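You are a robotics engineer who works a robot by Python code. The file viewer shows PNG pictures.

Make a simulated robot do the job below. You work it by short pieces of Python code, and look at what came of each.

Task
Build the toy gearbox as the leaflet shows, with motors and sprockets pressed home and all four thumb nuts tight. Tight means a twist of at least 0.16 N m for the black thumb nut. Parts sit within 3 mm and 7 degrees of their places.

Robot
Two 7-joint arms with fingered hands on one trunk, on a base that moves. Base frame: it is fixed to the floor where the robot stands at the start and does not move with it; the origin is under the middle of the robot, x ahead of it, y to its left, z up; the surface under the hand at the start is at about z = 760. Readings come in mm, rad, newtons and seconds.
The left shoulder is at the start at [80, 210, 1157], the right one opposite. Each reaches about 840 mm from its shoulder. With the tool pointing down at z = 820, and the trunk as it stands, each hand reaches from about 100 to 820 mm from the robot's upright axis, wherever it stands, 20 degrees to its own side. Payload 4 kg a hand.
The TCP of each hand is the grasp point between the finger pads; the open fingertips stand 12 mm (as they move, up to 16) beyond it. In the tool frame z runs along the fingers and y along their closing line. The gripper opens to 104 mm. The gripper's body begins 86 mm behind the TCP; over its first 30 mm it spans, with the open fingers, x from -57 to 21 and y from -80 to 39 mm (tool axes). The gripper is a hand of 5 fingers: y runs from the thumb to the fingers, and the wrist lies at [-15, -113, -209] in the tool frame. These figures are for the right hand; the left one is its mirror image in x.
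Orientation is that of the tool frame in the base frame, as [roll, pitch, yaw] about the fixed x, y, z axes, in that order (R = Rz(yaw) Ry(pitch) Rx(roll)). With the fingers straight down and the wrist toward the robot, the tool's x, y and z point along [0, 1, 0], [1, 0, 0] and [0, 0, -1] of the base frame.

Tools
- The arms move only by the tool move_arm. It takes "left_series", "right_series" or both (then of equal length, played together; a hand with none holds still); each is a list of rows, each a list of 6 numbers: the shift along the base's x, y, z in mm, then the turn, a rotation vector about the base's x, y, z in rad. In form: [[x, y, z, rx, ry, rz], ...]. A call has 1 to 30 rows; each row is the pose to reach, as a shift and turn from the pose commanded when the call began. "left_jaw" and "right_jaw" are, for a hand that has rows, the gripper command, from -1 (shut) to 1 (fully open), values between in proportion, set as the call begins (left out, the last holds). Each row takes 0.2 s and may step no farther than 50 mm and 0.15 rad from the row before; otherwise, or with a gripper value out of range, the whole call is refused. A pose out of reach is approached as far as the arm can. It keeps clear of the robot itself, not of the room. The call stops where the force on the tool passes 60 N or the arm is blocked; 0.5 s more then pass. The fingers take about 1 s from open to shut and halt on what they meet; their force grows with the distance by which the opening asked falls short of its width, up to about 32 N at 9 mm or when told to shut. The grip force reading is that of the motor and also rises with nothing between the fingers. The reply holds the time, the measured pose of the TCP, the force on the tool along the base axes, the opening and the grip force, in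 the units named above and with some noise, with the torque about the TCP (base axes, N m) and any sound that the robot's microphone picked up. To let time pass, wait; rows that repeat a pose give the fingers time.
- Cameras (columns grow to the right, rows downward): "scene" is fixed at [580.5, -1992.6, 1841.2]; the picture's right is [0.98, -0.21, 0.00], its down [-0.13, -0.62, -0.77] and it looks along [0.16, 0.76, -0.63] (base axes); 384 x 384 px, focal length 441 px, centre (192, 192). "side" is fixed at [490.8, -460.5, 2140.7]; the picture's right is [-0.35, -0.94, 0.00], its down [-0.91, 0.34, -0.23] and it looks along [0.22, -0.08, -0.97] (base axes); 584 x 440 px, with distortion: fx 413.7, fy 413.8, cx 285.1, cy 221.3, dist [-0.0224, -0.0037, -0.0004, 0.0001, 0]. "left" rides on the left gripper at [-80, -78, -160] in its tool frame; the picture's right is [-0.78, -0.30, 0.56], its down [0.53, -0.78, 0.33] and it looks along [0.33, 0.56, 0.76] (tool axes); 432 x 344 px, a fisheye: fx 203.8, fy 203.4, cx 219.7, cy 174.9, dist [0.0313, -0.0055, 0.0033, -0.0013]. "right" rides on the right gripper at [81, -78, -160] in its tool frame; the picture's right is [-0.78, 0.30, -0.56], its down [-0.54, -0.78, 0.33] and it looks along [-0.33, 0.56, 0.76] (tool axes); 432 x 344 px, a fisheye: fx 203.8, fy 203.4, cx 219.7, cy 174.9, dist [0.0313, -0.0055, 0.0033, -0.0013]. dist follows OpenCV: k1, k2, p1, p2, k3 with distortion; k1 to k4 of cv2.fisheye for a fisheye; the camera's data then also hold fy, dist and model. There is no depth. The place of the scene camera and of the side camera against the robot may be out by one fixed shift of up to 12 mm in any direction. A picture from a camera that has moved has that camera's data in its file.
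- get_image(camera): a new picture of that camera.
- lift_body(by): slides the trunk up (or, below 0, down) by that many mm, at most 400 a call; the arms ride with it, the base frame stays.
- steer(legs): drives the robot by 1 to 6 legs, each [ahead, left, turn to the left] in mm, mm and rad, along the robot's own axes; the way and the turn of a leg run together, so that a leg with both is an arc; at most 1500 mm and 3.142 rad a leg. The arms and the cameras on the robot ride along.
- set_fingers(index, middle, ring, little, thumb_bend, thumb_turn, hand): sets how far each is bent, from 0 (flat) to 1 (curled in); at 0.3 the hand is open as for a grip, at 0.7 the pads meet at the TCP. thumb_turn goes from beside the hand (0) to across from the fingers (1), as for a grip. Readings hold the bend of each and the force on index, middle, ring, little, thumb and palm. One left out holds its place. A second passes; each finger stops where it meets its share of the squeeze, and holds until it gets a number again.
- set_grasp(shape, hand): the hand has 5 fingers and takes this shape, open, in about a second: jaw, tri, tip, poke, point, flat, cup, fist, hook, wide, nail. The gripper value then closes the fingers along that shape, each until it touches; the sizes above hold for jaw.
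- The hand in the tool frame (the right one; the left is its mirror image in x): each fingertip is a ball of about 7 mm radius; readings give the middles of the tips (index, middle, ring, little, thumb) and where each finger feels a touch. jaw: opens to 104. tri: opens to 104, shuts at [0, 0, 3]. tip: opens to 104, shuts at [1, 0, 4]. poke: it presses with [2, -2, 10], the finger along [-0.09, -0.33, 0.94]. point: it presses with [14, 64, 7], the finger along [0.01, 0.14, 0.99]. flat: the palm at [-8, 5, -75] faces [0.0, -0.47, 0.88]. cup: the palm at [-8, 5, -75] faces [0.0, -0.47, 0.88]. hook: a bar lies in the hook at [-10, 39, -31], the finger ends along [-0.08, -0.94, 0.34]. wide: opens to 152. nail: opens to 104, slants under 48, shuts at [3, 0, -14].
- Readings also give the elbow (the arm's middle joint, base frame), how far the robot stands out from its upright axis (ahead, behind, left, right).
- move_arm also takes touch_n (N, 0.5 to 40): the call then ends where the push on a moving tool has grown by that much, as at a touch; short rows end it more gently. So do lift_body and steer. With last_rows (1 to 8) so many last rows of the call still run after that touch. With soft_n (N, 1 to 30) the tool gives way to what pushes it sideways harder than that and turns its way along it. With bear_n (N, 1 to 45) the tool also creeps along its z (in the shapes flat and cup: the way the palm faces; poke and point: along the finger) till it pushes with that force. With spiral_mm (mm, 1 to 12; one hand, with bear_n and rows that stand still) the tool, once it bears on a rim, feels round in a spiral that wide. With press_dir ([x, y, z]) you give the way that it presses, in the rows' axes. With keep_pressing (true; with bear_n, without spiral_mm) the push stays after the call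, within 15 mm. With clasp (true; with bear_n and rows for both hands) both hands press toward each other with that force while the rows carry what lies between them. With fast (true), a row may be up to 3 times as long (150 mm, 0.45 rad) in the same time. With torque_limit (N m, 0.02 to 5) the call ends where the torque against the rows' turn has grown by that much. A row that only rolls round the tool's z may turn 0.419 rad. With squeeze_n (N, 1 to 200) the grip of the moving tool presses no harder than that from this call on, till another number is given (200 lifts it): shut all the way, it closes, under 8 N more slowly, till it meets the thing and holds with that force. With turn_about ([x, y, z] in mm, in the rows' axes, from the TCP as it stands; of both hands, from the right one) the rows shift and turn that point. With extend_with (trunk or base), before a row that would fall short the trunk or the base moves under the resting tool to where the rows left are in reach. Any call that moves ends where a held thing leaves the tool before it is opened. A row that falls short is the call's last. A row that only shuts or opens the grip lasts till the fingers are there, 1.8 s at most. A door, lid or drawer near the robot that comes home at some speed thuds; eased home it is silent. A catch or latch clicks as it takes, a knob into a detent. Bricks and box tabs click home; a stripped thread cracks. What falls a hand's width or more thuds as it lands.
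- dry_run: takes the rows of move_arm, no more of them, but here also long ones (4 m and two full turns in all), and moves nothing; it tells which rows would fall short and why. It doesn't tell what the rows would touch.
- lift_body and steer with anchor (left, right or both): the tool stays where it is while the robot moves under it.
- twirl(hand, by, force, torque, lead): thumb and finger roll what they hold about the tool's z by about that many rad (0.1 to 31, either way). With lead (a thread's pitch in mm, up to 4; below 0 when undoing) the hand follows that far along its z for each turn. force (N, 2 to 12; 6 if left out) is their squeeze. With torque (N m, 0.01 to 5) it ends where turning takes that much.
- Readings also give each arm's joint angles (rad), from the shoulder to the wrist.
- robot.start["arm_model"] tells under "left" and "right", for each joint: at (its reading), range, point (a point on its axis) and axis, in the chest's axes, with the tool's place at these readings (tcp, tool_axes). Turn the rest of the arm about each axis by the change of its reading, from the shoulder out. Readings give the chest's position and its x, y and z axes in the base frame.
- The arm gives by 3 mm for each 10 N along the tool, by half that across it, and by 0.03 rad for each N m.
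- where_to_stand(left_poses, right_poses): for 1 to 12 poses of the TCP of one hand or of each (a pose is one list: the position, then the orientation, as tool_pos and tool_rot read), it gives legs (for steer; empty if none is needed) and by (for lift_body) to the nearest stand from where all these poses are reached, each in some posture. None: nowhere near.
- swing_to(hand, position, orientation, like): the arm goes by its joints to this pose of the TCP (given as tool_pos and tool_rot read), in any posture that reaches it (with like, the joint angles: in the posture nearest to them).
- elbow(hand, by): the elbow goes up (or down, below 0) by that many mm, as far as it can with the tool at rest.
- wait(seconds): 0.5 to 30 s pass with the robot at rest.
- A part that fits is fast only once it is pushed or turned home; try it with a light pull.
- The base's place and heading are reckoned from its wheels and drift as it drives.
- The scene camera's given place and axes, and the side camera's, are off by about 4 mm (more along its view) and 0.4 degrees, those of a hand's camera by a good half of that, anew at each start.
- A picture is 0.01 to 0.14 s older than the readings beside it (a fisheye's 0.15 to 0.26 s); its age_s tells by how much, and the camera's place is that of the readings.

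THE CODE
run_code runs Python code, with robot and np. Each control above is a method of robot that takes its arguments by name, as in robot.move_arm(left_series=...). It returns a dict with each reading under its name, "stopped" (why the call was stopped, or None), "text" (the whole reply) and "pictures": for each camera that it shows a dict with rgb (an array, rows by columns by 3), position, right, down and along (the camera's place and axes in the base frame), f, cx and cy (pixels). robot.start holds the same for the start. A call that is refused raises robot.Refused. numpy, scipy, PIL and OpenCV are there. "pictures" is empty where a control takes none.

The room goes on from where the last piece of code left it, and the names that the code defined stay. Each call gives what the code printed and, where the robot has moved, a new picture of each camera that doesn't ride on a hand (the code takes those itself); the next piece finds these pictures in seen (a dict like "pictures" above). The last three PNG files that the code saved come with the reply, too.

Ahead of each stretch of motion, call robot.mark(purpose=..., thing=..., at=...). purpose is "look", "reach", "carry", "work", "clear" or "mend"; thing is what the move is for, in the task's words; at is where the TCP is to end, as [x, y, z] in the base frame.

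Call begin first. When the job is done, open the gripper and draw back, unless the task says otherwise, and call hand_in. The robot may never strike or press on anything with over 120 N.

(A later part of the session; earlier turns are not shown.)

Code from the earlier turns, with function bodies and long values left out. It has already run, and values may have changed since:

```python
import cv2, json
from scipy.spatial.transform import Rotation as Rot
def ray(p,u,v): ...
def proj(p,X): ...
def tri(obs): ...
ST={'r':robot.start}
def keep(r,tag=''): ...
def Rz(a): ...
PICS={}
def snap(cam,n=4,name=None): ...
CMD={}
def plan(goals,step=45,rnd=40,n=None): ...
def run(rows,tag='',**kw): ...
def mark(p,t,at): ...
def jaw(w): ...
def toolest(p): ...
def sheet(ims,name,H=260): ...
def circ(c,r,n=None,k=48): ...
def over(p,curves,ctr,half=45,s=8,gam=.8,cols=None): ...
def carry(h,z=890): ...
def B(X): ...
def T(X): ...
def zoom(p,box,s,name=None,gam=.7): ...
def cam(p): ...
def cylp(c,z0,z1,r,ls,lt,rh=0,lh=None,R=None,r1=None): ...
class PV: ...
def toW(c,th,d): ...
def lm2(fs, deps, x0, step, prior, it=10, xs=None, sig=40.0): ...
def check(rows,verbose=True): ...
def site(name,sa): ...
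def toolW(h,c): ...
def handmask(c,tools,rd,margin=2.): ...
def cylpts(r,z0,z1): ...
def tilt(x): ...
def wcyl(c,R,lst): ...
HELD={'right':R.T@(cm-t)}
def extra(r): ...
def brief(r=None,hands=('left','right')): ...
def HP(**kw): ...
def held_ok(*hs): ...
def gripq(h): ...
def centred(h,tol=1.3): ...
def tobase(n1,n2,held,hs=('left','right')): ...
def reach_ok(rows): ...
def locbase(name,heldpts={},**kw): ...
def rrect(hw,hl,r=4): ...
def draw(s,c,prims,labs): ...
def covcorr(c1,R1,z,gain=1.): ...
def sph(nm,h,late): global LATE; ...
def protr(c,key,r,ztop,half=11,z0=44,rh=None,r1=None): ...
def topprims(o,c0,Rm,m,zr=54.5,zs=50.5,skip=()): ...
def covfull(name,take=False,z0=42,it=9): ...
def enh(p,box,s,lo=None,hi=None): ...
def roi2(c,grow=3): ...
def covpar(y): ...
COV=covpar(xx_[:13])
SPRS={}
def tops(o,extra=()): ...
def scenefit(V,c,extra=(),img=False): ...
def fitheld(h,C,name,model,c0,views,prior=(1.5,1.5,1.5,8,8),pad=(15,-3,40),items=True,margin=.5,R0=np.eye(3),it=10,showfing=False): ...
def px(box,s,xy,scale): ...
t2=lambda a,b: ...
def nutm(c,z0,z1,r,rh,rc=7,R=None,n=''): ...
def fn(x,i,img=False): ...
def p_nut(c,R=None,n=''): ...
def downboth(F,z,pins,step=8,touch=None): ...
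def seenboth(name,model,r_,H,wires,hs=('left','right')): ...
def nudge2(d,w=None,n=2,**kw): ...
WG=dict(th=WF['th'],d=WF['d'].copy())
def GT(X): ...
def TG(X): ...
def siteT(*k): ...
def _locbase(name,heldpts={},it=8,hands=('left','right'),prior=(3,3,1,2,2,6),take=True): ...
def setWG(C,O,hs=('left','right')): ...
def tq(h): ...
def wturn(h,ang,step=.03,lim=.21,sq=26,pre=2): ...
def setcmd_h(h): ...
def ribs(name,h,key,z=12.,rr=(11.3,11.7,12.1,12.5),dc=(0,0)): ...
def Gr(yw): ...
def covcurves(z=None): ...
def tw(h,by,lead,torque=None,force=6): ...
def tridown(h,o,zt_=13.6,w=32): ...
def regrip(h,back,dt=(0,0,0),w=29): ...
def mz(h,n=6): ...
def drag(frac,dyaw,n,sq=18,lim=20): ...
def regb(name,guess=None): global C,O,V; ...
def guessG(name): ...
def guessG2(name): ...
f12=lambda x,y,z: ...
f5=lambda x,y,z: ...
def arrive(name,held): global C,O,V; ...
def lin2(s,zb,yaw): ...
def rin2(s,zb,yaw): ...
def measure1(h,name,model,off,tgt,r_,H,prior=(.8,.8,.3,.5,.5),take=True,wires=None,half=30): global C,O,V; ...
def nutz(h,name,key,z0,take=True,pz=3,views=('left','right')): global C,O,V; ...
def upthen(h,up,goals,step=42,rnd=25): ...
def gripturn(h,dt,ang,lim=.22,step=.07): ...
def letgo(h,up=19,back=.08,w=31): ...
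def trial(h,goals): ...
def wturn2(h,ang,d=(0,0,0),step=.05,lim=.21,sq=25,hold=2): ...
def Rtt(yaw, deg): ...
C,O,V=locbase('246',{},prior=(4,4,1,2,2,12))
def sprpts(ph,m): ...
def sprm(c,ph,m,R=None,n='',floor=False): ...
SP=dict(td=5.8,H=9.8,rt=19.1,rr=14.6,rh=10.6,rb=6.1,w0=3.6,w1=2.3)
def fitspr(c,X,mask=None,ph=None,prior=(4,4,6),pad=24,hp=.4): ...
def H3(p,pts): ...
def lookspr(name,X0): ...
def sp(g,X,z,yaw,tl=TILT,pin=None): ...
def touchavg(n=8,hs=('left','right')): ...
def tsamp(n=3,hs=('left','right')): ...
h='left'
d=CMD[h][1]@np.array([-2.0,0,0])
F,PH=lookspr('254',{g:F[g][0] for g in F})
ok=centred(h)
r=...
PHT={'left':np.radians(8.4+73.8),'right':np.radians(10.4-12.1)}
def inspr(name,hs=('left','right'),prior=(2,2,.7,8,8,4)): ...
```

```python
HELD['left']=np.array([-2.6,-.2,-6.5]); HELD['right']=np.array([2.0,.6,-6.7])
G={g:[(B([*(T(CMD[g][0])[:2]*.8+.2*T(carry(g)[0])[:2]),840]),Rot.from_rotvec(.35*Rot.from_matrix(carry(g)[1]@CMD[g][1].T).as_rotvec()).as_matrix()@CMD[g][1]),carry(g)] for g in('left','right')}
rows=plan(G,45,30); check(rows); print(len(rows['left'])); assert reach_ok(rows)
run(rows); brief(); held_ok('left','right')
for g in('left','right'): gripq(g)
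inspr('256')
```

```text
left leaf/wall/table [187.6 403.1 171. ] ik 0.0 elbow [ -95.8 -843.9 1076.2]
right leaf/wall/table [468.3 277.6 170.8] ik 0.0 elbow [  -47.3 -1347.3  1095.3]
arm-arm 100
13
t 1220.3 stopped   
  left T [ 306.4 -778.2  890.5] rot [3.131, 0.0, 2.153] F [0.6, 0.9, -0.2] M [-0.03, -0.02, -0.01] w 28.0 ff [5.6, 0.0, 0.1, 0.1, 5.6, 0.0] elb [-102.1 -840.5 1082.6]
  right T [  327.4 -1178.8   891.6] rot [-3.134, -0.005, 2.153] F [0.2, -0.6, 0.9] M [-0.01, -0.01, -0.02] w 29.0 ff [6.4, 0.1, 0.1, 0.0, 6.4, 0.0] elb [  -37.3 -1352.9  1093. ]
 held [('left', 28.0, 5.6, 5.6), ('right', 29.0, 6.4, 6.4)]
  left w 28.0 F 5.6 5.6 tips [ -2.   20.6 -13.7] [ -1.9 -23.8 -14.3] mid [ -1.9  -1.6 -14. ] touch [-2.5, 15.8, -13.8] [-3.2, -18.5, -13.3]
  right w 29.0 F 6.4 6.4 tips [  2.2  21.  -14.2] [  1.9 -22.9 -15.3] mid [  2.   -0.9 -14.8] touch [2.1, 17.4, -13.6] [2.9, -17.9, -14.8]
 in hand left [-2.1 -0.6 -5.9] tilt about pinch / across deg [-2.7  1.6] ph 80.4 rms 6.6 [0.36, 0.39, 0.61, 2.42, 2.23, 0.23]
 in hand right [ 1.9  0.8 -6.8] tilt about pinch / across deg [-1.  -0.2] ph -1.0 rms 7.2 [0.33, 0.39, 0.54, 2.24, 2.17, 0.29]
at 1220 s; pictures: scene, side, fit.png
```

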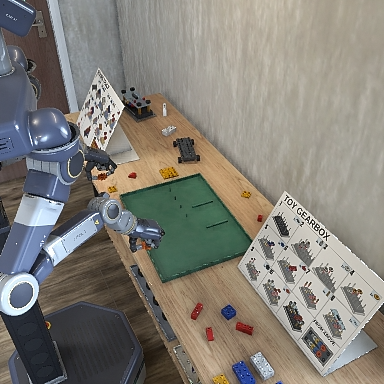

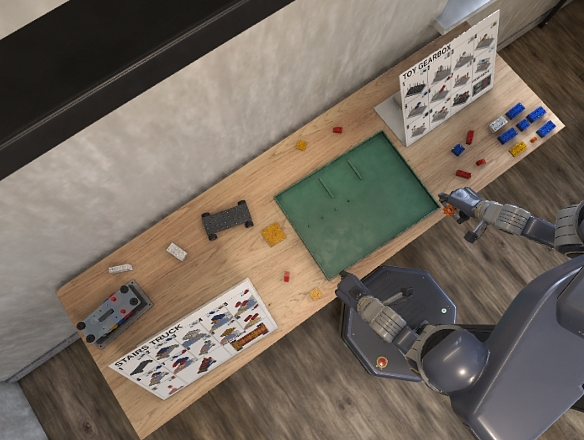

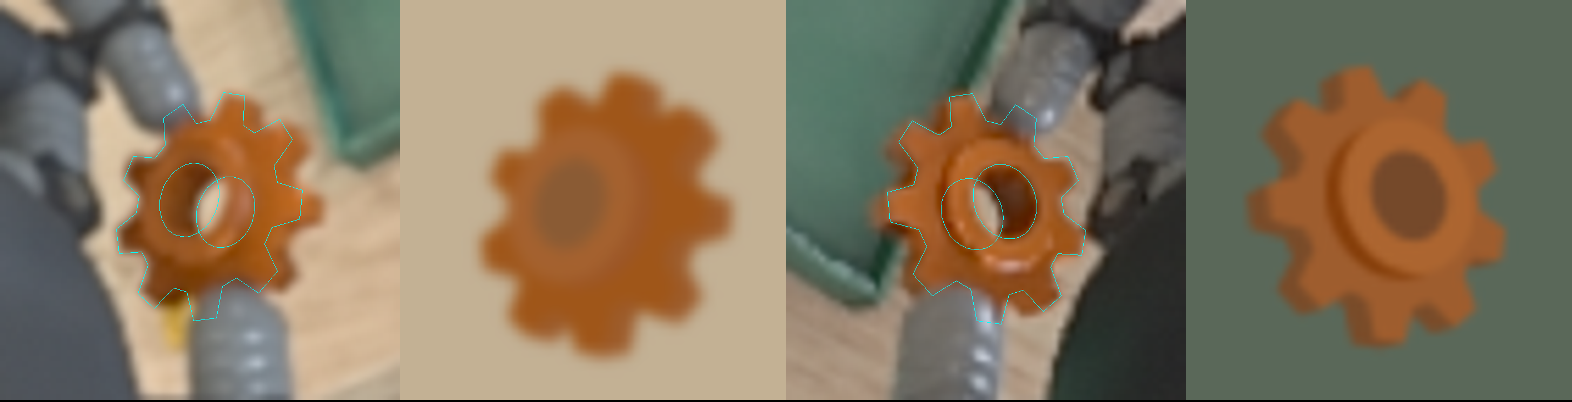

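```python
mark('carry','orange sprockets',B(siteT('red',1)*[1,1,0]+[0,0,830]))
tobase('257','258',HP(left=(21,11),right=(21,11)))
inspr('259')
```

```text
t 1225.7 None  odo [-5.3  6.3] 1.7 w 29.0 29.0
 held [('left', 29.0, 6.3, 6.3), ('right', 29.0, 5.8, 5.8)]
 coarse 29 of 98 scale 0.9978 shift [ 7.6 -2.3] dth 1.6
 robot at [28.9 24.5] -1.0
t 1229.4 None  odo [511.6 305.7] -76.4 w 29.0 29.1
 held [('left', 29.0, 6.1, 6.1), ('right', 29.1, 6.6, 6.6)]
  left w 29.0 F 6.1 6.1 tips [ -2.   20.6 -13.7] [ -2.7 -24.  -15.6] mid [ -2.4  -1.7 -14.6] touch [-3.1, 17.4, -14.0] [-2.9, -17.4, -14.2]
  right w 29.1 F 6.6 6.6 tips [  2.2  21.  -14.2] [  2.8 -23.1 -15.2] mid [  2.5  -1.1 -14.7] touch [2.0, 16.7, -14.3] [3.3, -16.9, -14.9]
 coarse 387 of 828 scale 1.0036 shift [-11.7   0.6] dth -1.87
 robot at [510.5 303. ] -74.5
 loc left [ 4.8 -1.2  0.8  4.7 -2.7  2.4] rms 6.6 sd [0.08, 0.18, 0.2]
 loc right [ 1.6 -0.2  0.6  3.4  4.1  3.6] rms 7.6 sd [0.13, 0.11, 0.14]
 gearbox moved [ 6.7 41.5 -0. ] deg 5.29
 robot [510.5 303. ] -74.5
 in hand left [-2.5 -0.4 -6.4] tilt about pinch / across deg [0.  3.4] ph 82.1 rms 6.1 [0.47, 0.46, 0.64, 3.01, 2.62, 0.45]
 in hand right [ 1.7  0.8 -6.6] tilt about pinch / across deg [0.4 3.4] ph -2.7 rms 7.6 [0.24, 0.3, 0.45, 1.55, 1.27, 0.15]
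at 1229 s; pictures: scene, side, fit.png
```

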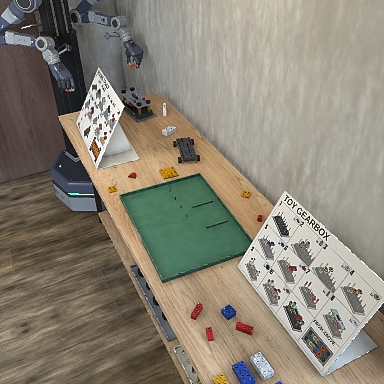

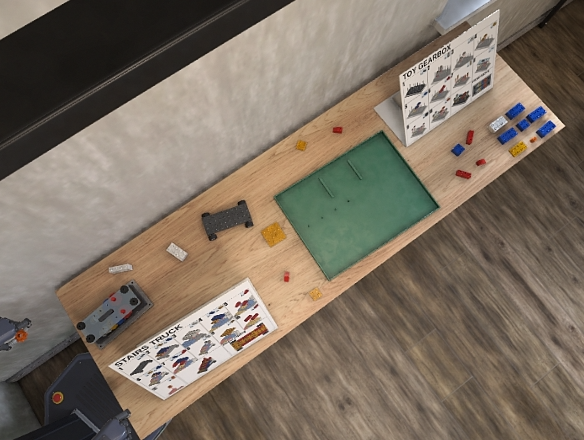

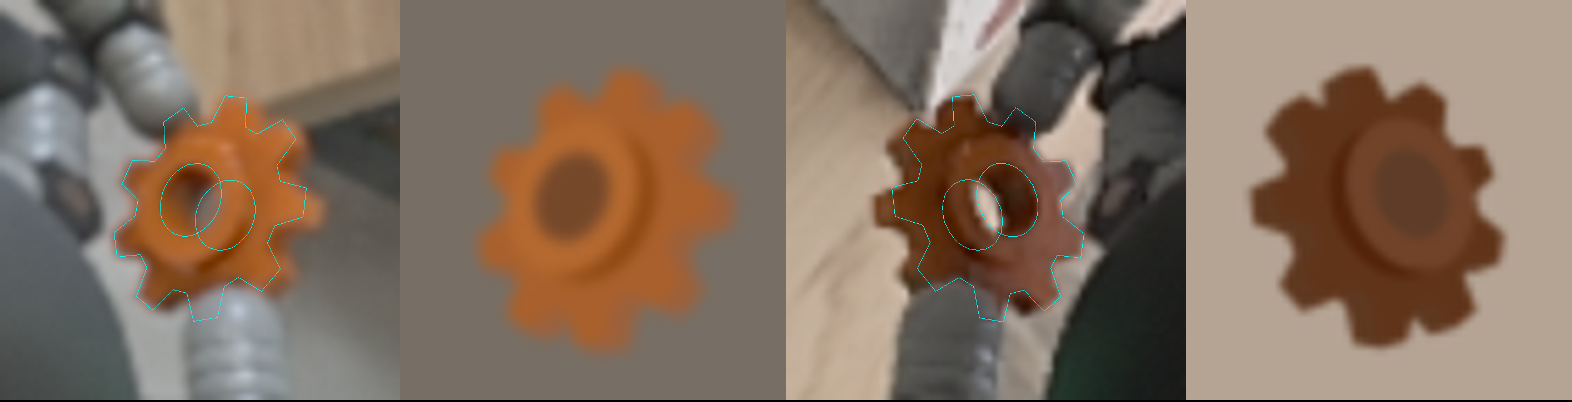

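```python
h='left'; s=siteT('red',1); HELD['left']=np.array([-2.5,-.4,-6.4]); HELD['right']=np.array([1.9,.8,-6.6]); print(s)
def sp2(g,X,yaw,tl=1.8):
    R=Rtt(yaw,tl); return B(X)-R@HELD[g],R
G={h:[(B([752,-10,886]),Rtt(-90,1)),sp2(h,[s[0]+3,s[1]+18,870],-112),sp2(h,[s[0],s[1],849.5],-114)]}
rows=plan(G,42,25); check(rows); print(len(rows[h])); assert reach_ok(rows)
mark('carry','orange sprocket',G[h][-1][0]-[0,0,16])
run(rows); brief(); held_ok('left','right'); gripq(h)
def p_spr(c,R=None,n=''):
    return cylp(c,0,SP['td'],17.,n+'ds',n+'dt',R=R)+cylp(c,SP['td'],SP['H'],SP['rh'],n+'hs',n+'ht',rh=SP['rb'],lh=n+'hole',R=R)
RB=np.array([[0,1,0],[1,0,0],[0,0,-1.]])
def msspr(h,name,tgt,views=('left','right'),prior=(1.2,1.2,.8,4,4,2),take=True):
    global C,O,V
    off=HELD[h]; C,O,V=locbase(name,{h:off+cylpts(23,-13,2)},take=take,hands=views); t,R=toolW(h,C[h]); c0=t+R@off; R0=R@RB@tilt([0,2.6])
    rd=PICS[h[0]+name]['read']; tools={g:toolW(g,C[g]) for g in C}; Vs={}
    for g in views:
        c=C[g]; uv=proj(c,c0+cylpts(23,-3,13)); Vs[g]=PV(c,(*(uv.min(0)-3),*(uv.max(0)+4)),handmask(c,tools,rd,0.),ss=8,hp=.7)
    Ff=lambda g,x,img=False:scenefit(Vs[g],C[g],sprm(c0+x[:3],PHT[h]+x[5]/20,SP,R=tilt(x[3:5])@R0,n='S'),img=img)
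    x,e,sd=lm2([(lambda x,g=g:Ff(g,x)) for g in views],[range(6)]*len(views),np.zeros(6),[.3,.3,.3,1.5,1.5,.3],prior,it=10)
    cm=c0+x[:3]; Rm=tilt(x[3:5])@R0
    print(' off target',cm-tgt,'axis tilt deg',np.degrees(Rm[:2,2]),'in tool',R.T@(cm-t),'rms',np.round(e,1),'sd',sd.round(2).tolist())
    P=sprpts(PHT[h]+x[5]/20,SP).reshape(-1,2); P=np.r_[P,P[:1]]
    cv=[np.c_[P,np.full(37,SP['td'])]@Rm.T+cm]+wcyl(cm,Rm,[(SP['rb'],SP['H']),(SP['rb'],0)])+[circ(tgt,4.6)]
    sheet([over(C[g],cv,cm+[0,0,3],half=(44 if g==h else 30),s=10,gam=.6,cols=[(0,255,255)]*3+[(255,255,0)]) for g in views]+[Ff(g,x,True) for g in views],'fit.png',640)
    return cm,Rm,t,R
ZR=COV[3]; tgt=site('red',1)+[0,0,ZR]
cm,Rm,t,R=msspr(h,'260',tgt)
sheet([zoom(PICS['l260'],(120,100,330,290),4),zoom(PICS['r260'],(40,0,220,130),6)],'a.png',660)
```

```text
[ 715.1 -170.2  788.7]
left leaf/wall/table [137.7  48.9 172. ] ik 0.0 elbow [754.3 226.2 993.2]
arm-arm 176
9
t 1231.6 stopped   
  left T [ 719.7 -171.4  843.4] rot [3.116, 0.003, 0.133] F [-0.7, -0.7, 0.0] M [0.02, -0.02, -0.01] w 29.0 ff [5.9, 0.0, 0.1, 0.0, 5.9, 0.0] elb [757.1 226.9 990.1]
  right T [388.7 -20.8 890.4] rot [-3.134, -0.004, 0.817] F [-0.4, -0.3, -0.3] M [-0.03, 0.02, 0.0] w 28.4 ff [5.9, 0.1, 0.1, 0.0, 5.8, 0.0] elb [ 138.2  304.4 1095.6]
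 held [('left', 29.0, 5.9, 5.9), ('right', 28.4, 5.9, 5.8)]
  left w 29.0 F 5.9 5.9 tips [ -2.   20.6 -13.7] [ -2.7 -24.  -15.6] mid [ -2.4  -1.7 -14.6] touch [-3.5, 17.0, -13.9] [-2.9, -18.8, -14.4]
 loc left [-1.1  1.9  3.5 13.6 -2.2  1.7] rms 4.9 sd [0.04, 0.06, 0.12]
 loc right [-1.1 -1.5 -0.1 -0.3 -5.3 -4.3] rms 7.1 sd [0.13, 0.12, 0.14]
 off target [2.3 0.8 8.5] axis tilt deg [-1.  -1.3] in tool [-1.8 -0.3 -6.1] rms [5.3 8.1] sd [0.17, 0.27, 0.26, 1.38, 1.66, 0.25]
at 1232 s; pictures: scene, side, fit.png, a.png
```

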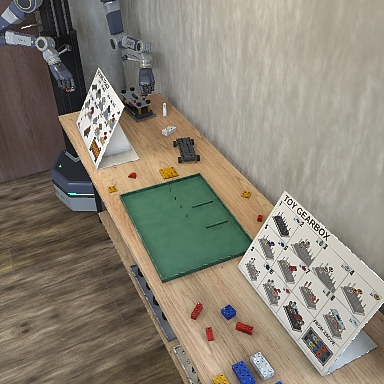

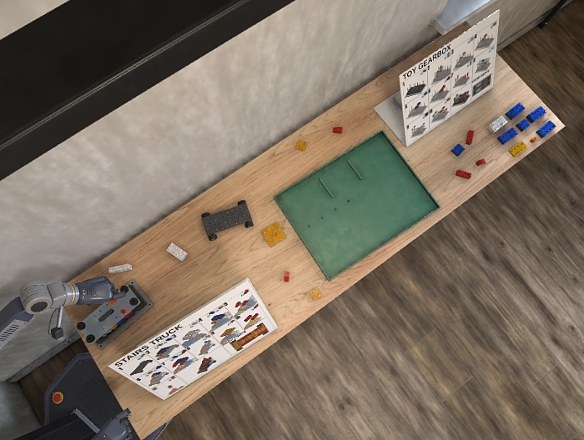

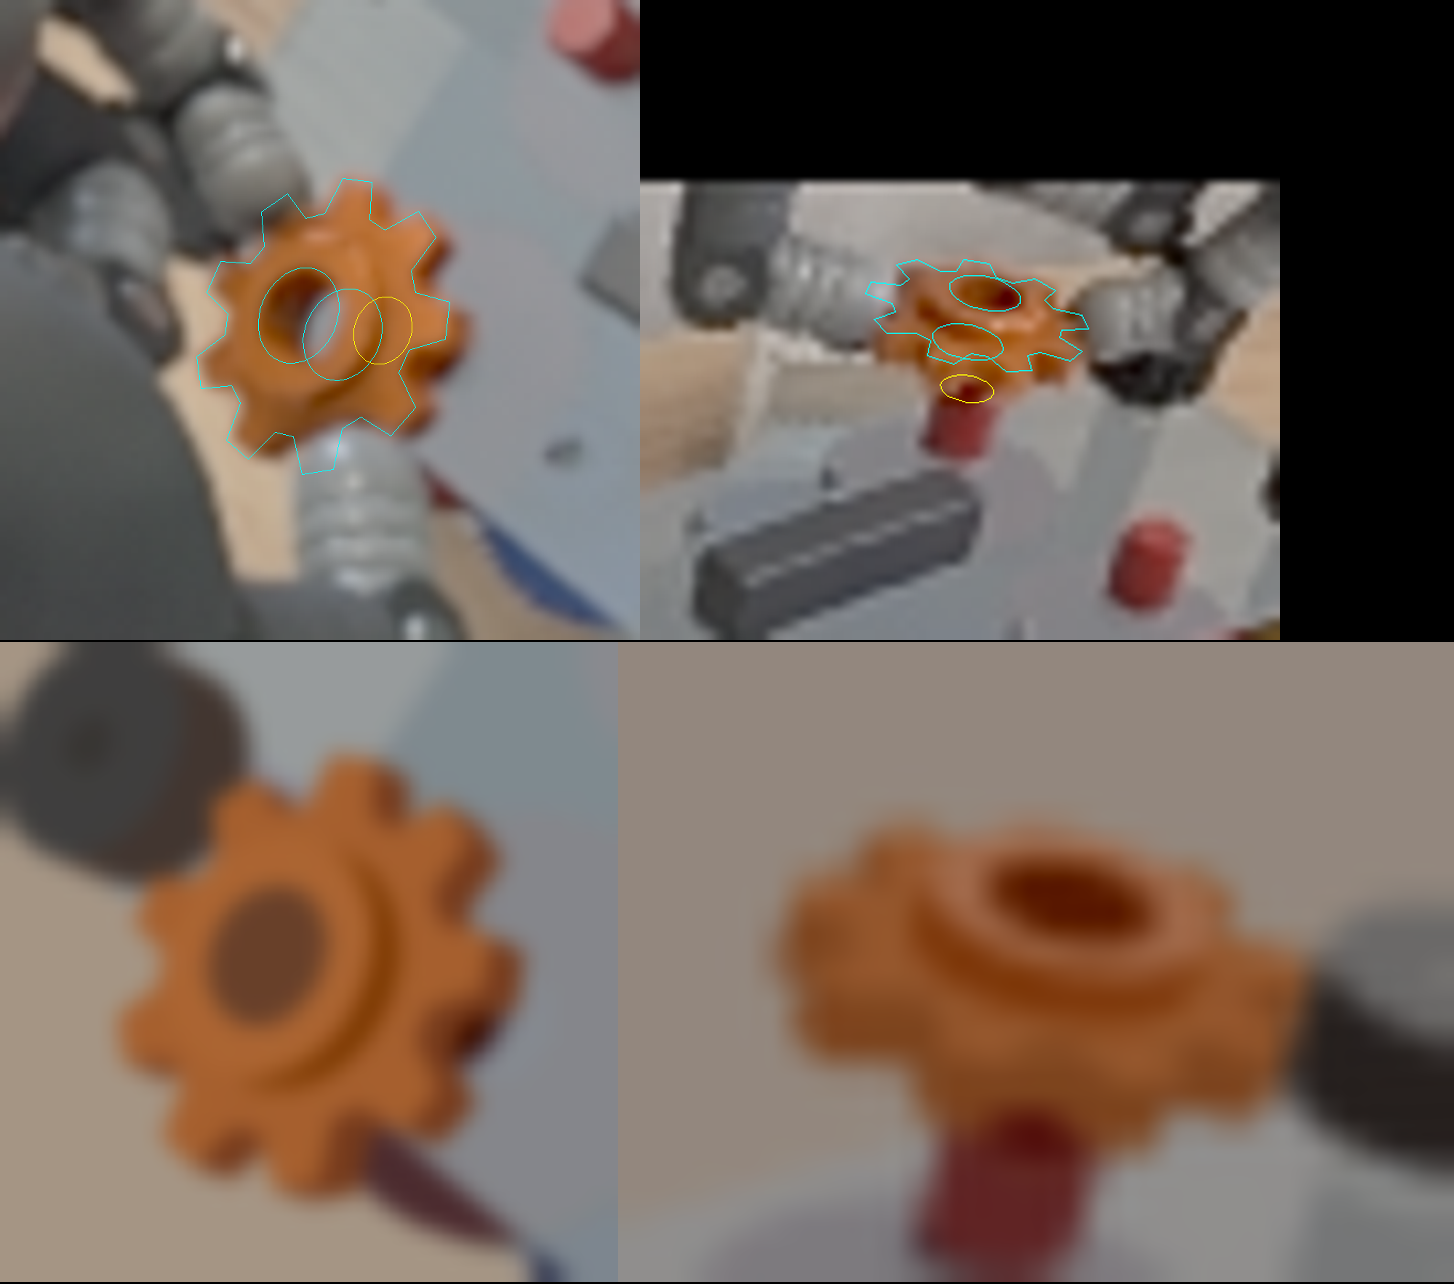

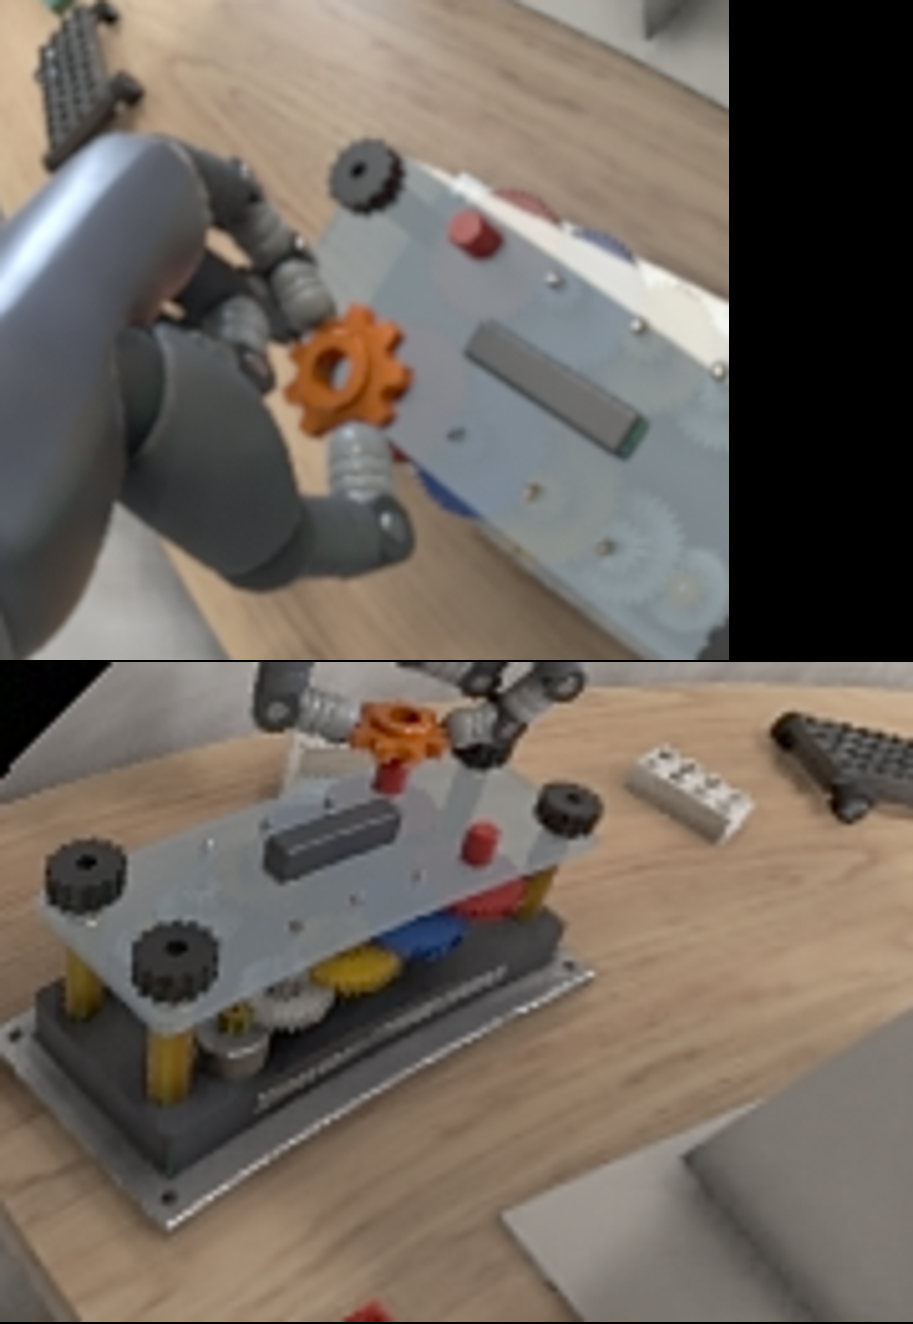

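```python
Pd=tri([(C['left'],205.8,170.5),(C['right'],141.4,15.4)]); Pd=Pd[0] if isinstance(Pd,tuple) else Pd
print('DIP disc in tool',R.T@(Pd-t),'far nut in tool',R.T@(site('stud1',1)+[0,0,57.6]-t),'near nut',R.T@(site('stud1',-1)+[0,0,57.6]-t))
def rowsG(ds): return np.array([np.r_[Rz(WG['th'])@np.array(d,float),0,0,0] for d in ds])
d=tgt-cm
r=run({h:rowsG([[d[0]*min(1,2*k),d[1]*min(1,2*k),-5.5*k] for k in(.35,.75,1)])}); brief(hands=(h,))
cm,Rm,t,R=msspr(h,'261',tgt)
```

```text
DIP disc in tool [-0.7 46.1 -7.3] far nut in tool [18.5 40.7 -0.3] near nut [-25.   65.    0.3]
t 1232.6 stopped   
  left T [ 717.3 -172.2  837.5] rot [3.116, 0.003, 0.133] F [-0.3, -1.0, 0.3] M [0.03, -0.01, 0.0] w 29.0 ff [5.8, 0.0, 0.0, 0.0, 6.0, 0.1] elb [754.  227.5 987.6]
 loc left [-0.9  0.3  0.7 12.  -2.6 -1.9] rms 4.6 sd [0.04, 0.06, 0.13]
 loc right [-1.  -1.4 -0.4  1.6 -3.2 -2.5] rms 7.0 sd [0.13, 0.11, 0.14]
 off target [-1.5 -0.9  1.7] axis tilt deg [ 0.1 -1.1] in tool [-2.4 -0.8 -7. ] rms [5.  7.9] sd [0.18, 0.27, 0.27, 1.42, 1.63, 0.24]
at 1233 s; pictures: scene, side, fit.png
```

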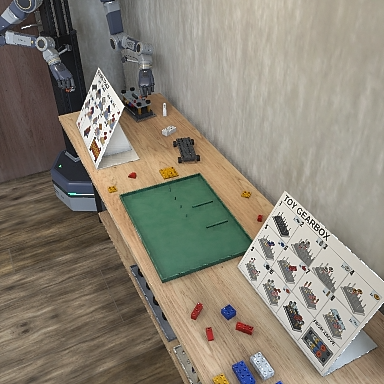

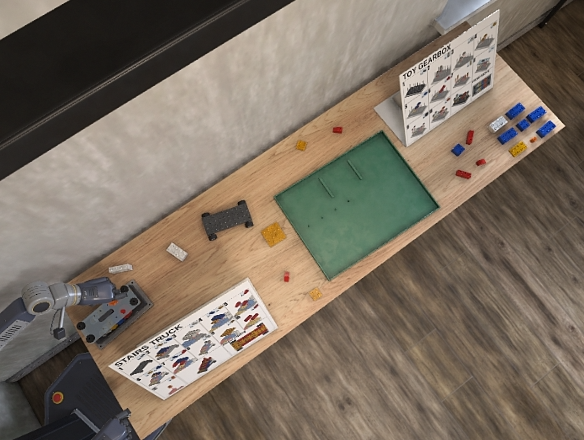

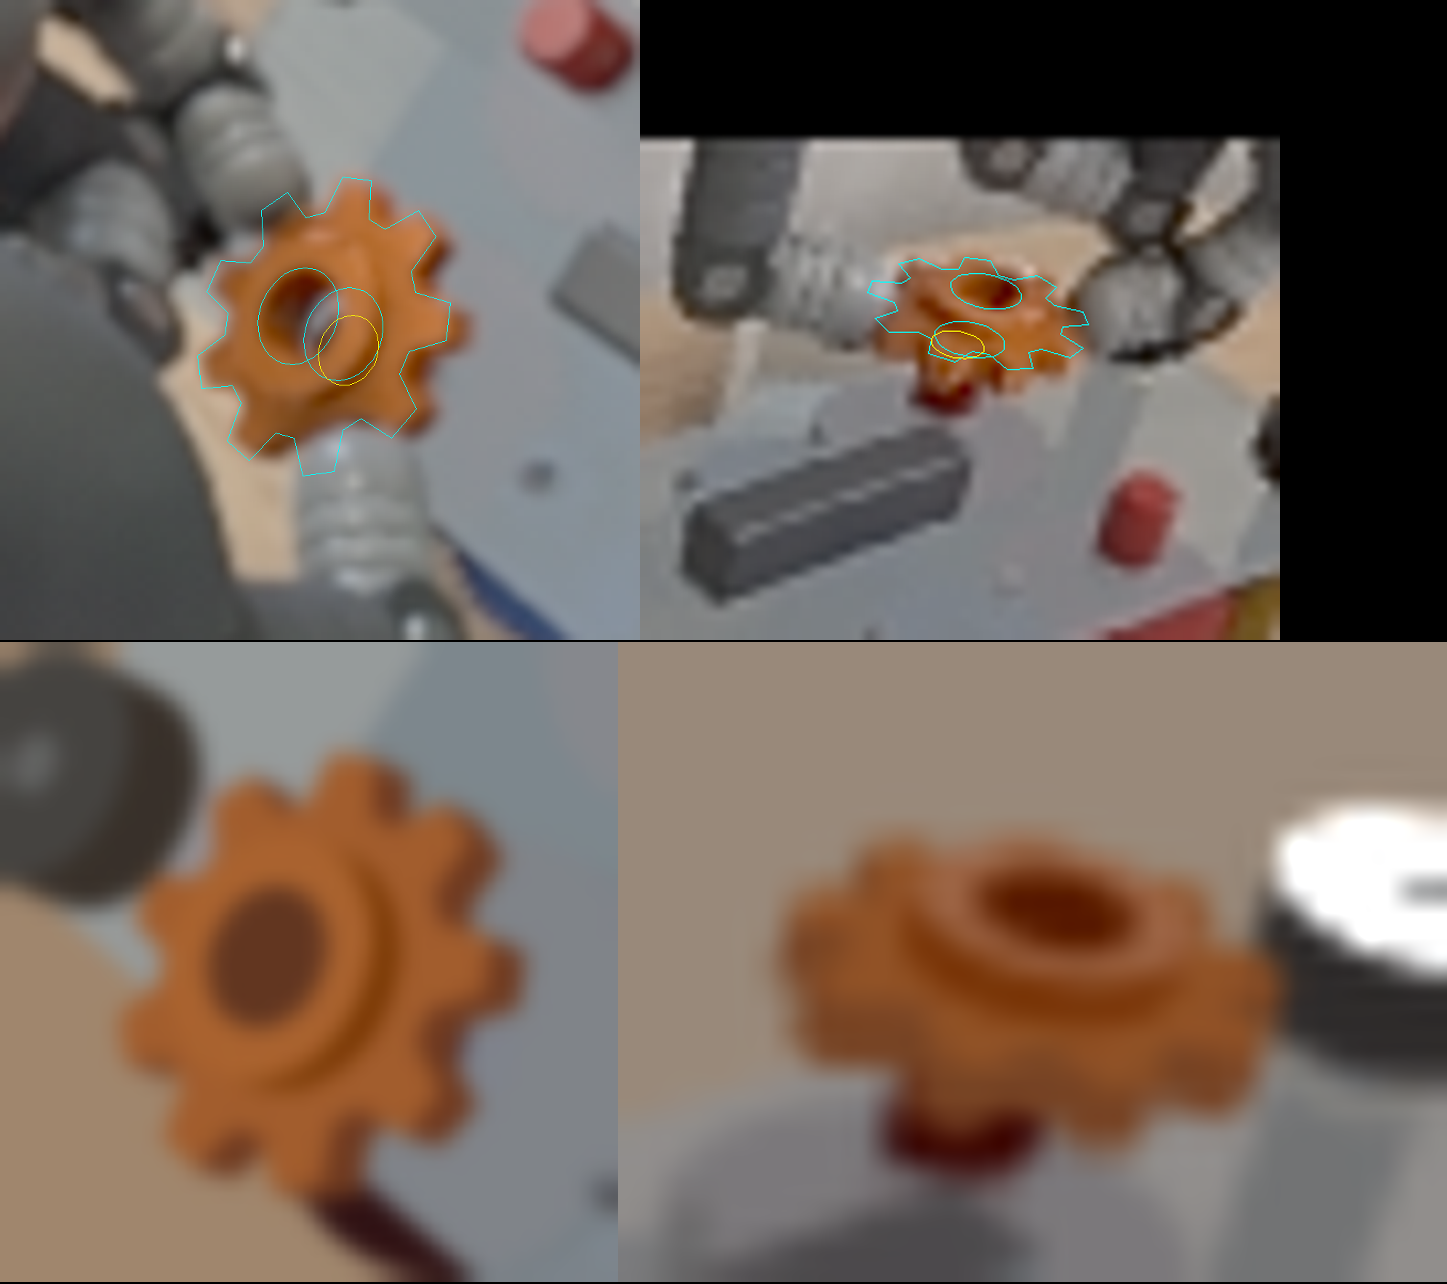

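```python
c=C['left']
for nm,uv,z in[('distal',(207.2,183.5),-14),('dip',(202,174.3),-16),('disc',(205.8,170.5),-16),('mid',(195.4,164.8),-24),('distal L edge',(198.5,187),-14),('distal R edge',(215,179),-14)]:
    o_,d_=ray(c,*uv); o_=R.T@(o_-t); d_=R.T@d_; print(nm,o_+d_*(z-o_[2])/d_[2])
print('far nut',R.T@(site('stud1',1)+[0,0,57.6]-t),'near nut',R.T@(site('stud1',-1)+[0,0,57.6]-t))
```

```text
distal [ -1.   26.5 -14. ]
dip [  0.3  38.  -16. ]
disc [ -5.2  39.2 -16. ]
mid [ -0.3  46.4 -24. ]
distal L edge [  9.6  29.  -14. ]
distal R edge [-10.6  25.7 -14. ]
far nut [20.5 36.8 -8.1] near nut [-23.   61.3  -7.4]
at 1233 s; pictures: none, as the robot has not moved
```

```python
d=tgt-cm; rw=rowsG([[d[0]*.8*k,d[1]*.8*k,.3*k] for k in(.5,1)]); rw[:,5]=-np.radians(7)*np.array([.5,1])
r=run({h:rw}); brief(hands=(h,))
cm,Rm,t,R=msspr(h,'262',tgt)
print('far nut',R.T@(site('stud1',1)+[0,0,57.6]-t),'near nut',R.T@(site('stud1',-1)+[0,0,57.6]-t))
```

```text
t 1233.6 stopped   
  left T [ 717.5 -172.1  837.6] rot [3.11, 0.003, 0.011] F [-0.5, -0.2, -0.2] M [-0.01, -0.02, -0.01] w 29.0 ff [6.0, 0.0, 0.0, 0.0, 5.9, 0.1] elb [761.5 218.5 992.4]
 loc left [-1.1 -0.1  1.1  6.8  4.8 -4. ] rms 5.4 sd [0.05, 0.06, 0.12]
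 loc right [-1.3 -1.3 -0.  -0.2 -2.1 -3.2] rms 7.1 sd [0.12, 0.11, 0.13]
 off target [-0.2 -0.8  2. ] axis tilt deg [-0.4  0.6] in tool [-2.2 -0.8 -7.2] rms [4.8 7.5] sd [0.17, 0.26, 0.27, 1.29, 1.71, 0.24]
far nut [24.2 34.6 -7.7] near nut [-15.9  64.2  -6.4]
at 1234 s; pictures: scene, side, fit.png
```

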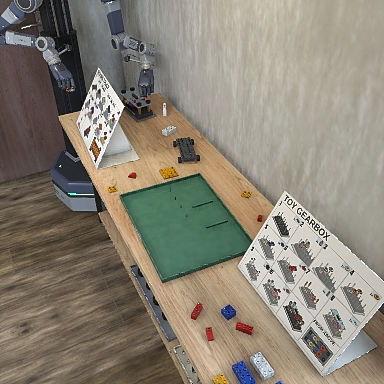

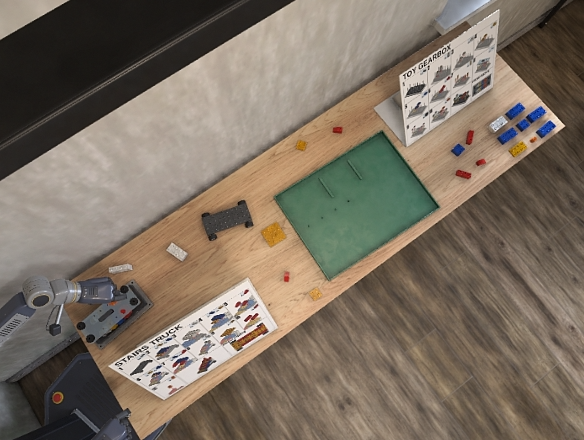

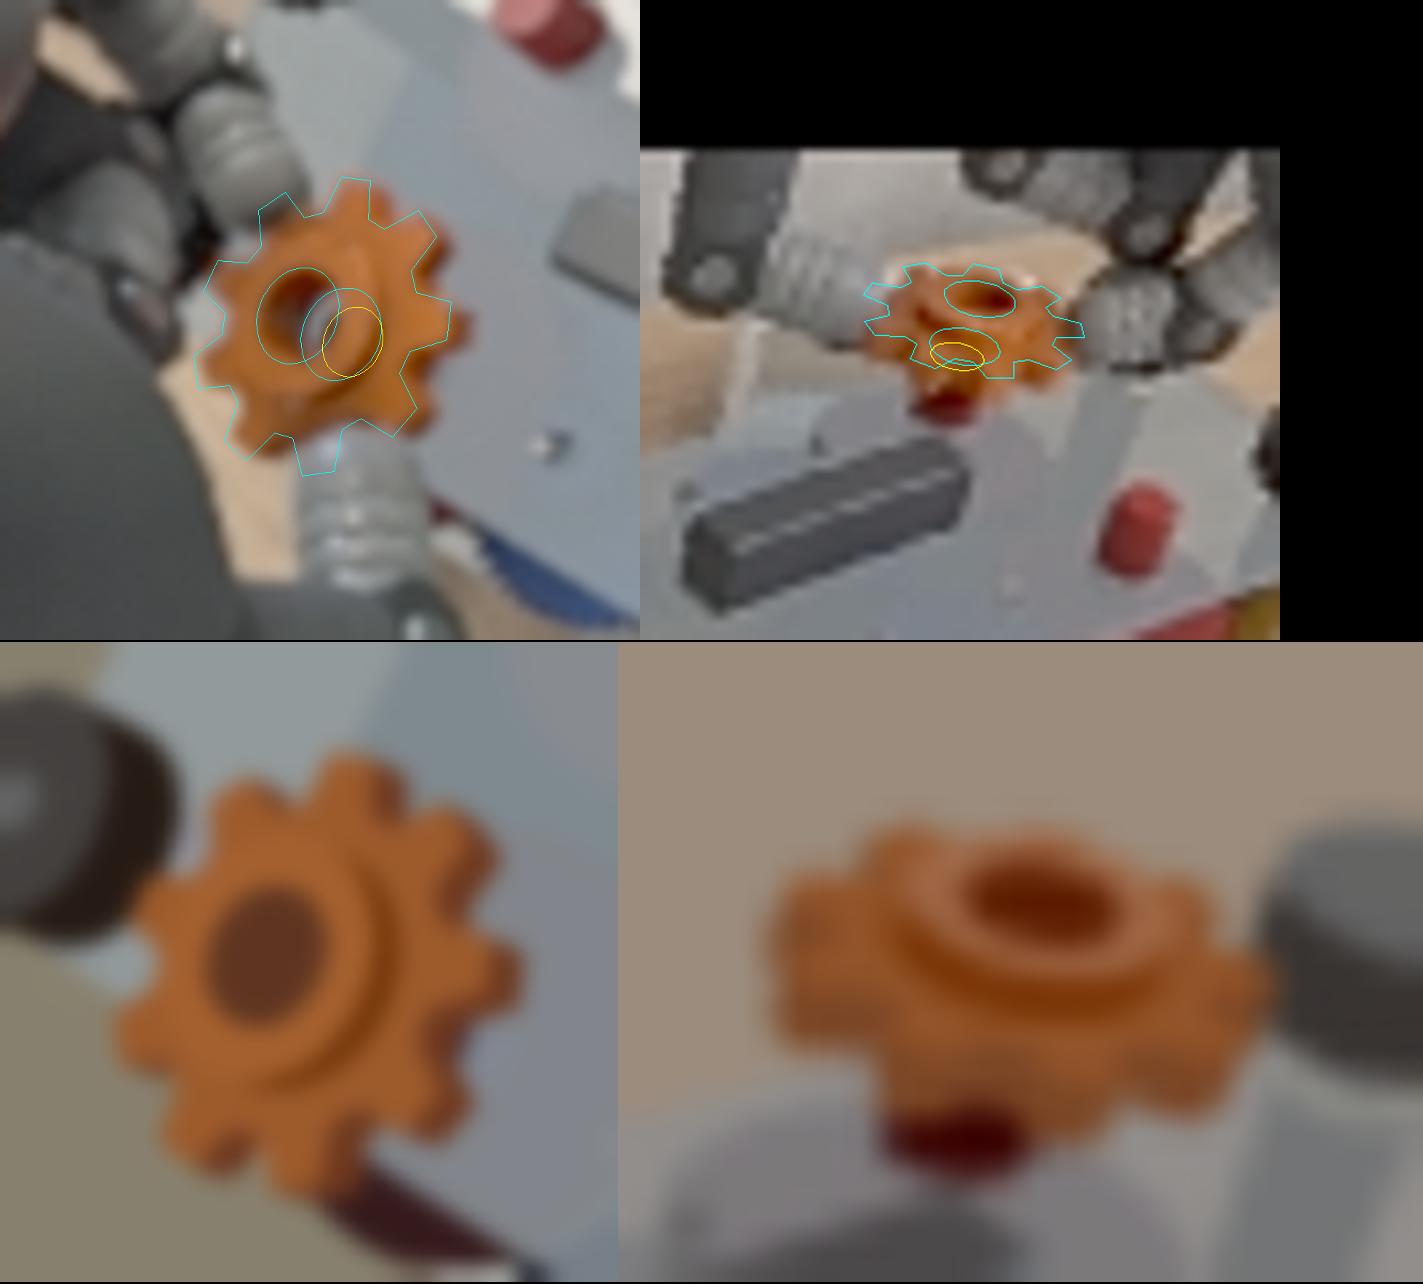

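```python
r=run({h:rowsG([[.1,.6,-z] for z in(.6,1.6,2.6,3.6,4.8,6,7.2,8.4,9.6)])},touch_n=3); brief(hands=(h,)); extra(r); gripq(h)
cm,Rm,t,R=msspr(h,'263',tgt)
```

```text
t 1236.5 stopped   
  left T [ 718.5 -169.9  827.7] rot [3.11, 0.003, 0.011] F [1.7, -1.4, 0.2] M [0.03, -0.02, 0.02] w 28.8 ff [6.7, 0.0, 0.0, 0.1, 4.8, 0.1] elb [758.3 218.8 992.6]
['stops so far: 1']
  left w 28.8 F 6.7 4.8 tips [ -2.   20.6 -13.7] [ -2.4 -22.6 -14.3] mid [ -2.2  -1.  -14. ] touch [-2.2, 17.2, -14.6] [-3.0, -18.9, -13.8]
 loc left [-1.7 -0.8  0.5  6.8  1.4 -4.4] rms 5.3 sd [0.05, 0.06, 0.12]
 loc right [-0.7 -1.2 -0.1  0.2 -3.8  0.2] rms 7.1 sd [0.13, 0.11, 0.14]
 off target [ 0.4  0.7 -7.6] axis tilt deg [-2.8  1.2] in tool [-2.2 -1.1 -7.8] rms [4.3 8.7] sd [0.16, 0.28, 0.28, 1.39, 1.51, 0.21]
at 1237 s; pictures: scene, side, fit.png
```

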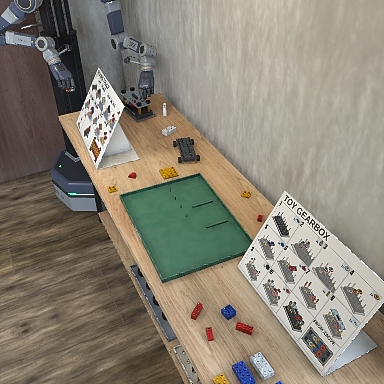

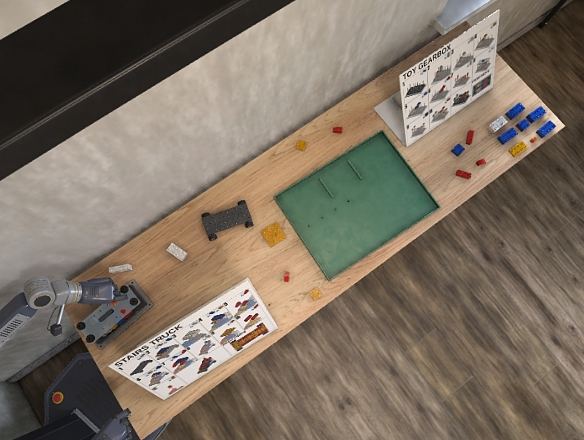

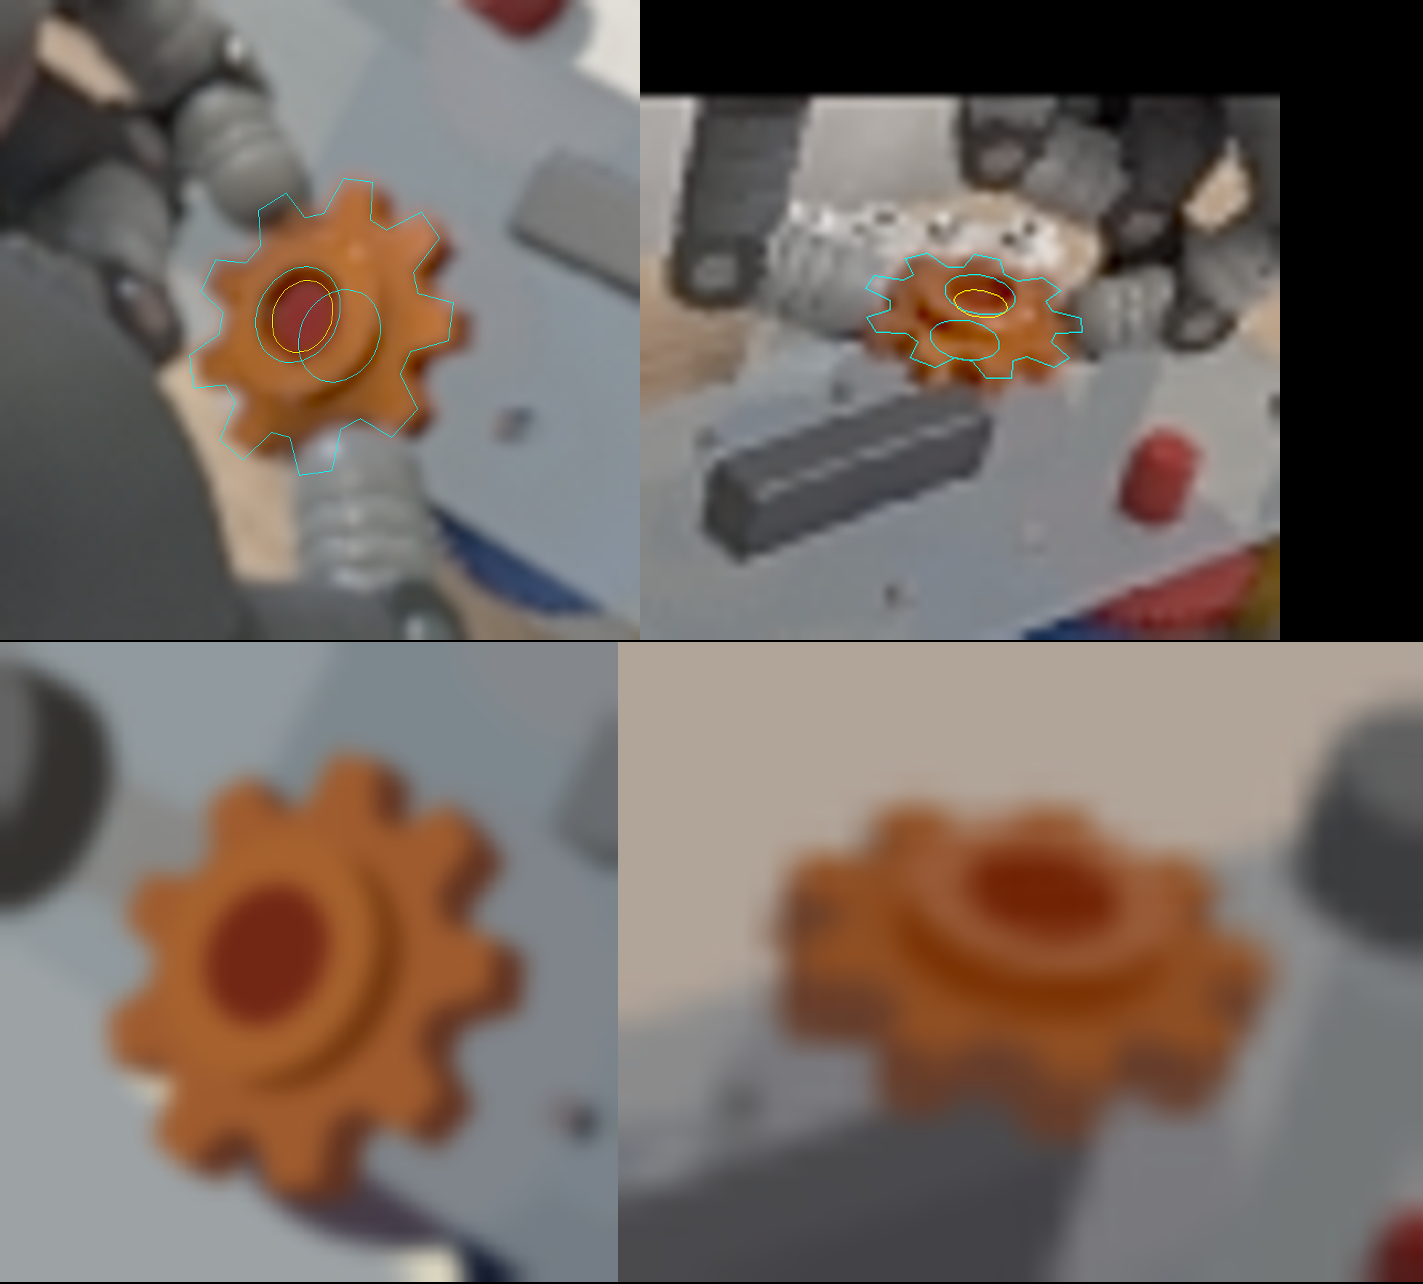

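```python
mark('work','orange sprocket',CMD[h][0]+[0,0,8])
r=run({h:rowsG([[0,0,z] for z in(.2,.6,3,8,13,15)])},left_jaw=jaw(37)); brief(hands=(h,)); extra(r)
r=run({h:rowsG([[0,0,0]]*2)},left_jaw=jaw(12)); brief(); print(r['left_fingertips'],r['left_bend'])
def seatspr(name,key,ph,views=('left','right'),z0=835.,prior=(.4,.4,2,2,2,4)):
    global C,O,V
    s=site(*key); c0=np.r_[s[:2],z0]; kp=SPRS.pop(key,None); hp={}
    g=views[0]; t,R=toolW(g,toW(cam(snap(g,1)),WG['th'],WG['d']))
    C,O,V=locbase(name,{g:(c0+cylpts(23,-2,13)-t)@R},hands=views)
    rd=PICS[g[0]+name]['read']; tools={q:toolW(q,C[q]) for q in C}; Vs={}
    for q in views:
        c=C[q]; uv=proj(c,c0+cylpts(23,-3,13)); Vs[q]=PV(c,(*(uv.min(0)-3),*(uv.max(0)+4)),handmask(c,tools,rd,.5),ss=8,hp=.7)
    Ff=lambda q,x,img=False:scenefit(Vs[q],C[q],sprm(c0+x[:3],ph+x[5]/20,SP,R=tilt(x[3:5]),n='S'),img=img)
    x,e,sd=lm2([(lambda x,q=q:Ff(q,x)) for q in views],[range(6)]*len(views),np.zeros(6),[.3,.3,.3,1.5,1.5,.3],prior,it=10)
    if kp is not None: SPRS[key]=kp
    cm=c0+x[:3]; Rm=tilt(x[3:5]); t,R=tools[g]; ph=ph+x[5]/20
    print(' sprocket',cm-np.r_[s[:2],0],'tilt deg',np.degrees(Rm[:2,2]),'ph',round(np.degrees(ph),1),'in tool',R.T@(cm-t),'rms',np.round(e,1),'sd',sd.round(2).tolist())
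    P=sprpts(ph,SP).reshape(-1,2); P=np.r_[P,P[:1]]
    cv=[np.c_[P,np.full(37,SP['td'])]@Rm.T+cm]+wcyl(cm,Rm,[(SP['rb'],SP['H'])])
    sheet([over(C[q],cv,cm+[0,0,5],half=(40 if q==g else 28),s=10,gam=.6) for q in views],'fit.png',640)
    return cm,ph,t,R
ph0=np.arctan2(R[1,1],R[0,1])+PHT['left']
cs,phF,t,R=seatspr('264',('red',1),ph0)
```

```text
t 1238.5 stopped  | HEARD snap
  left T [ 716.3 -171.1  844. ] rot [3.113, 0.003, 0.011] F [0.6, 0.8, 0.3] M [-0.04, -0.01, -0.01] w 35.8 ff [0.0, 0.0, 0.1, 0.0, 0.0, 0.0] elb [760.4 216.5 996.5]
['heard: snap', 'stops so far: 1']
t 1240.1 stopped   
  left T [ 716.3 -171.2  843.9] rot [3.11, 0.004, 0.012] F [-0.5, -0.3, -0.6] M [-0.01, 0.02, 0.02] w 12.5 ff [0.0, 0.0, 0.0, 0.0, 0.1, 0.0] elb [760.4 216.5 996.5]
  right T [388.6 -20.9 890.3] rot [-3.134, -0.004, 0.817] F [-0.8, -0.2, -0.5] M [0.03, -0.01, 0.03] w 28.7 ff [6.6, 0.0, 0.0, 0.0, 6.6, 0.0] elb [ 138.2  304.4 1095.6]
[[-2.9, 13.3, -13.8], [8.6, -4.1, -47.2], [25.1, -6.7, -55.4], [35.8, -7.7, -62.3], [-1.8, -14.3, -14.8]] [0.74, 0.93, 0.95, 0.96, 0.5, 1.0]
 loc left [-0.3  0.6  1.   4.   3.7 -5.2] rms 5.6 sd [0.04, 0.06, 0.12]
 loc right [-0.9 -1.3 -0.3  1.  -4.8 -5. ] rms 7.0 sd [0.11, 0.11, 0.13]
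 sprocket [  0.4  -0.1 835.5] tilt deg [-0.9 -0.4] ph -48.7 in tool [-1.1 -0.3  8. ] rms [ 5.4 10.3] sd [0.15, 0.21, 0.29, 1.34, 1.41, 0.21]
at 1240 s; pictures: scene, side, fit.png
```

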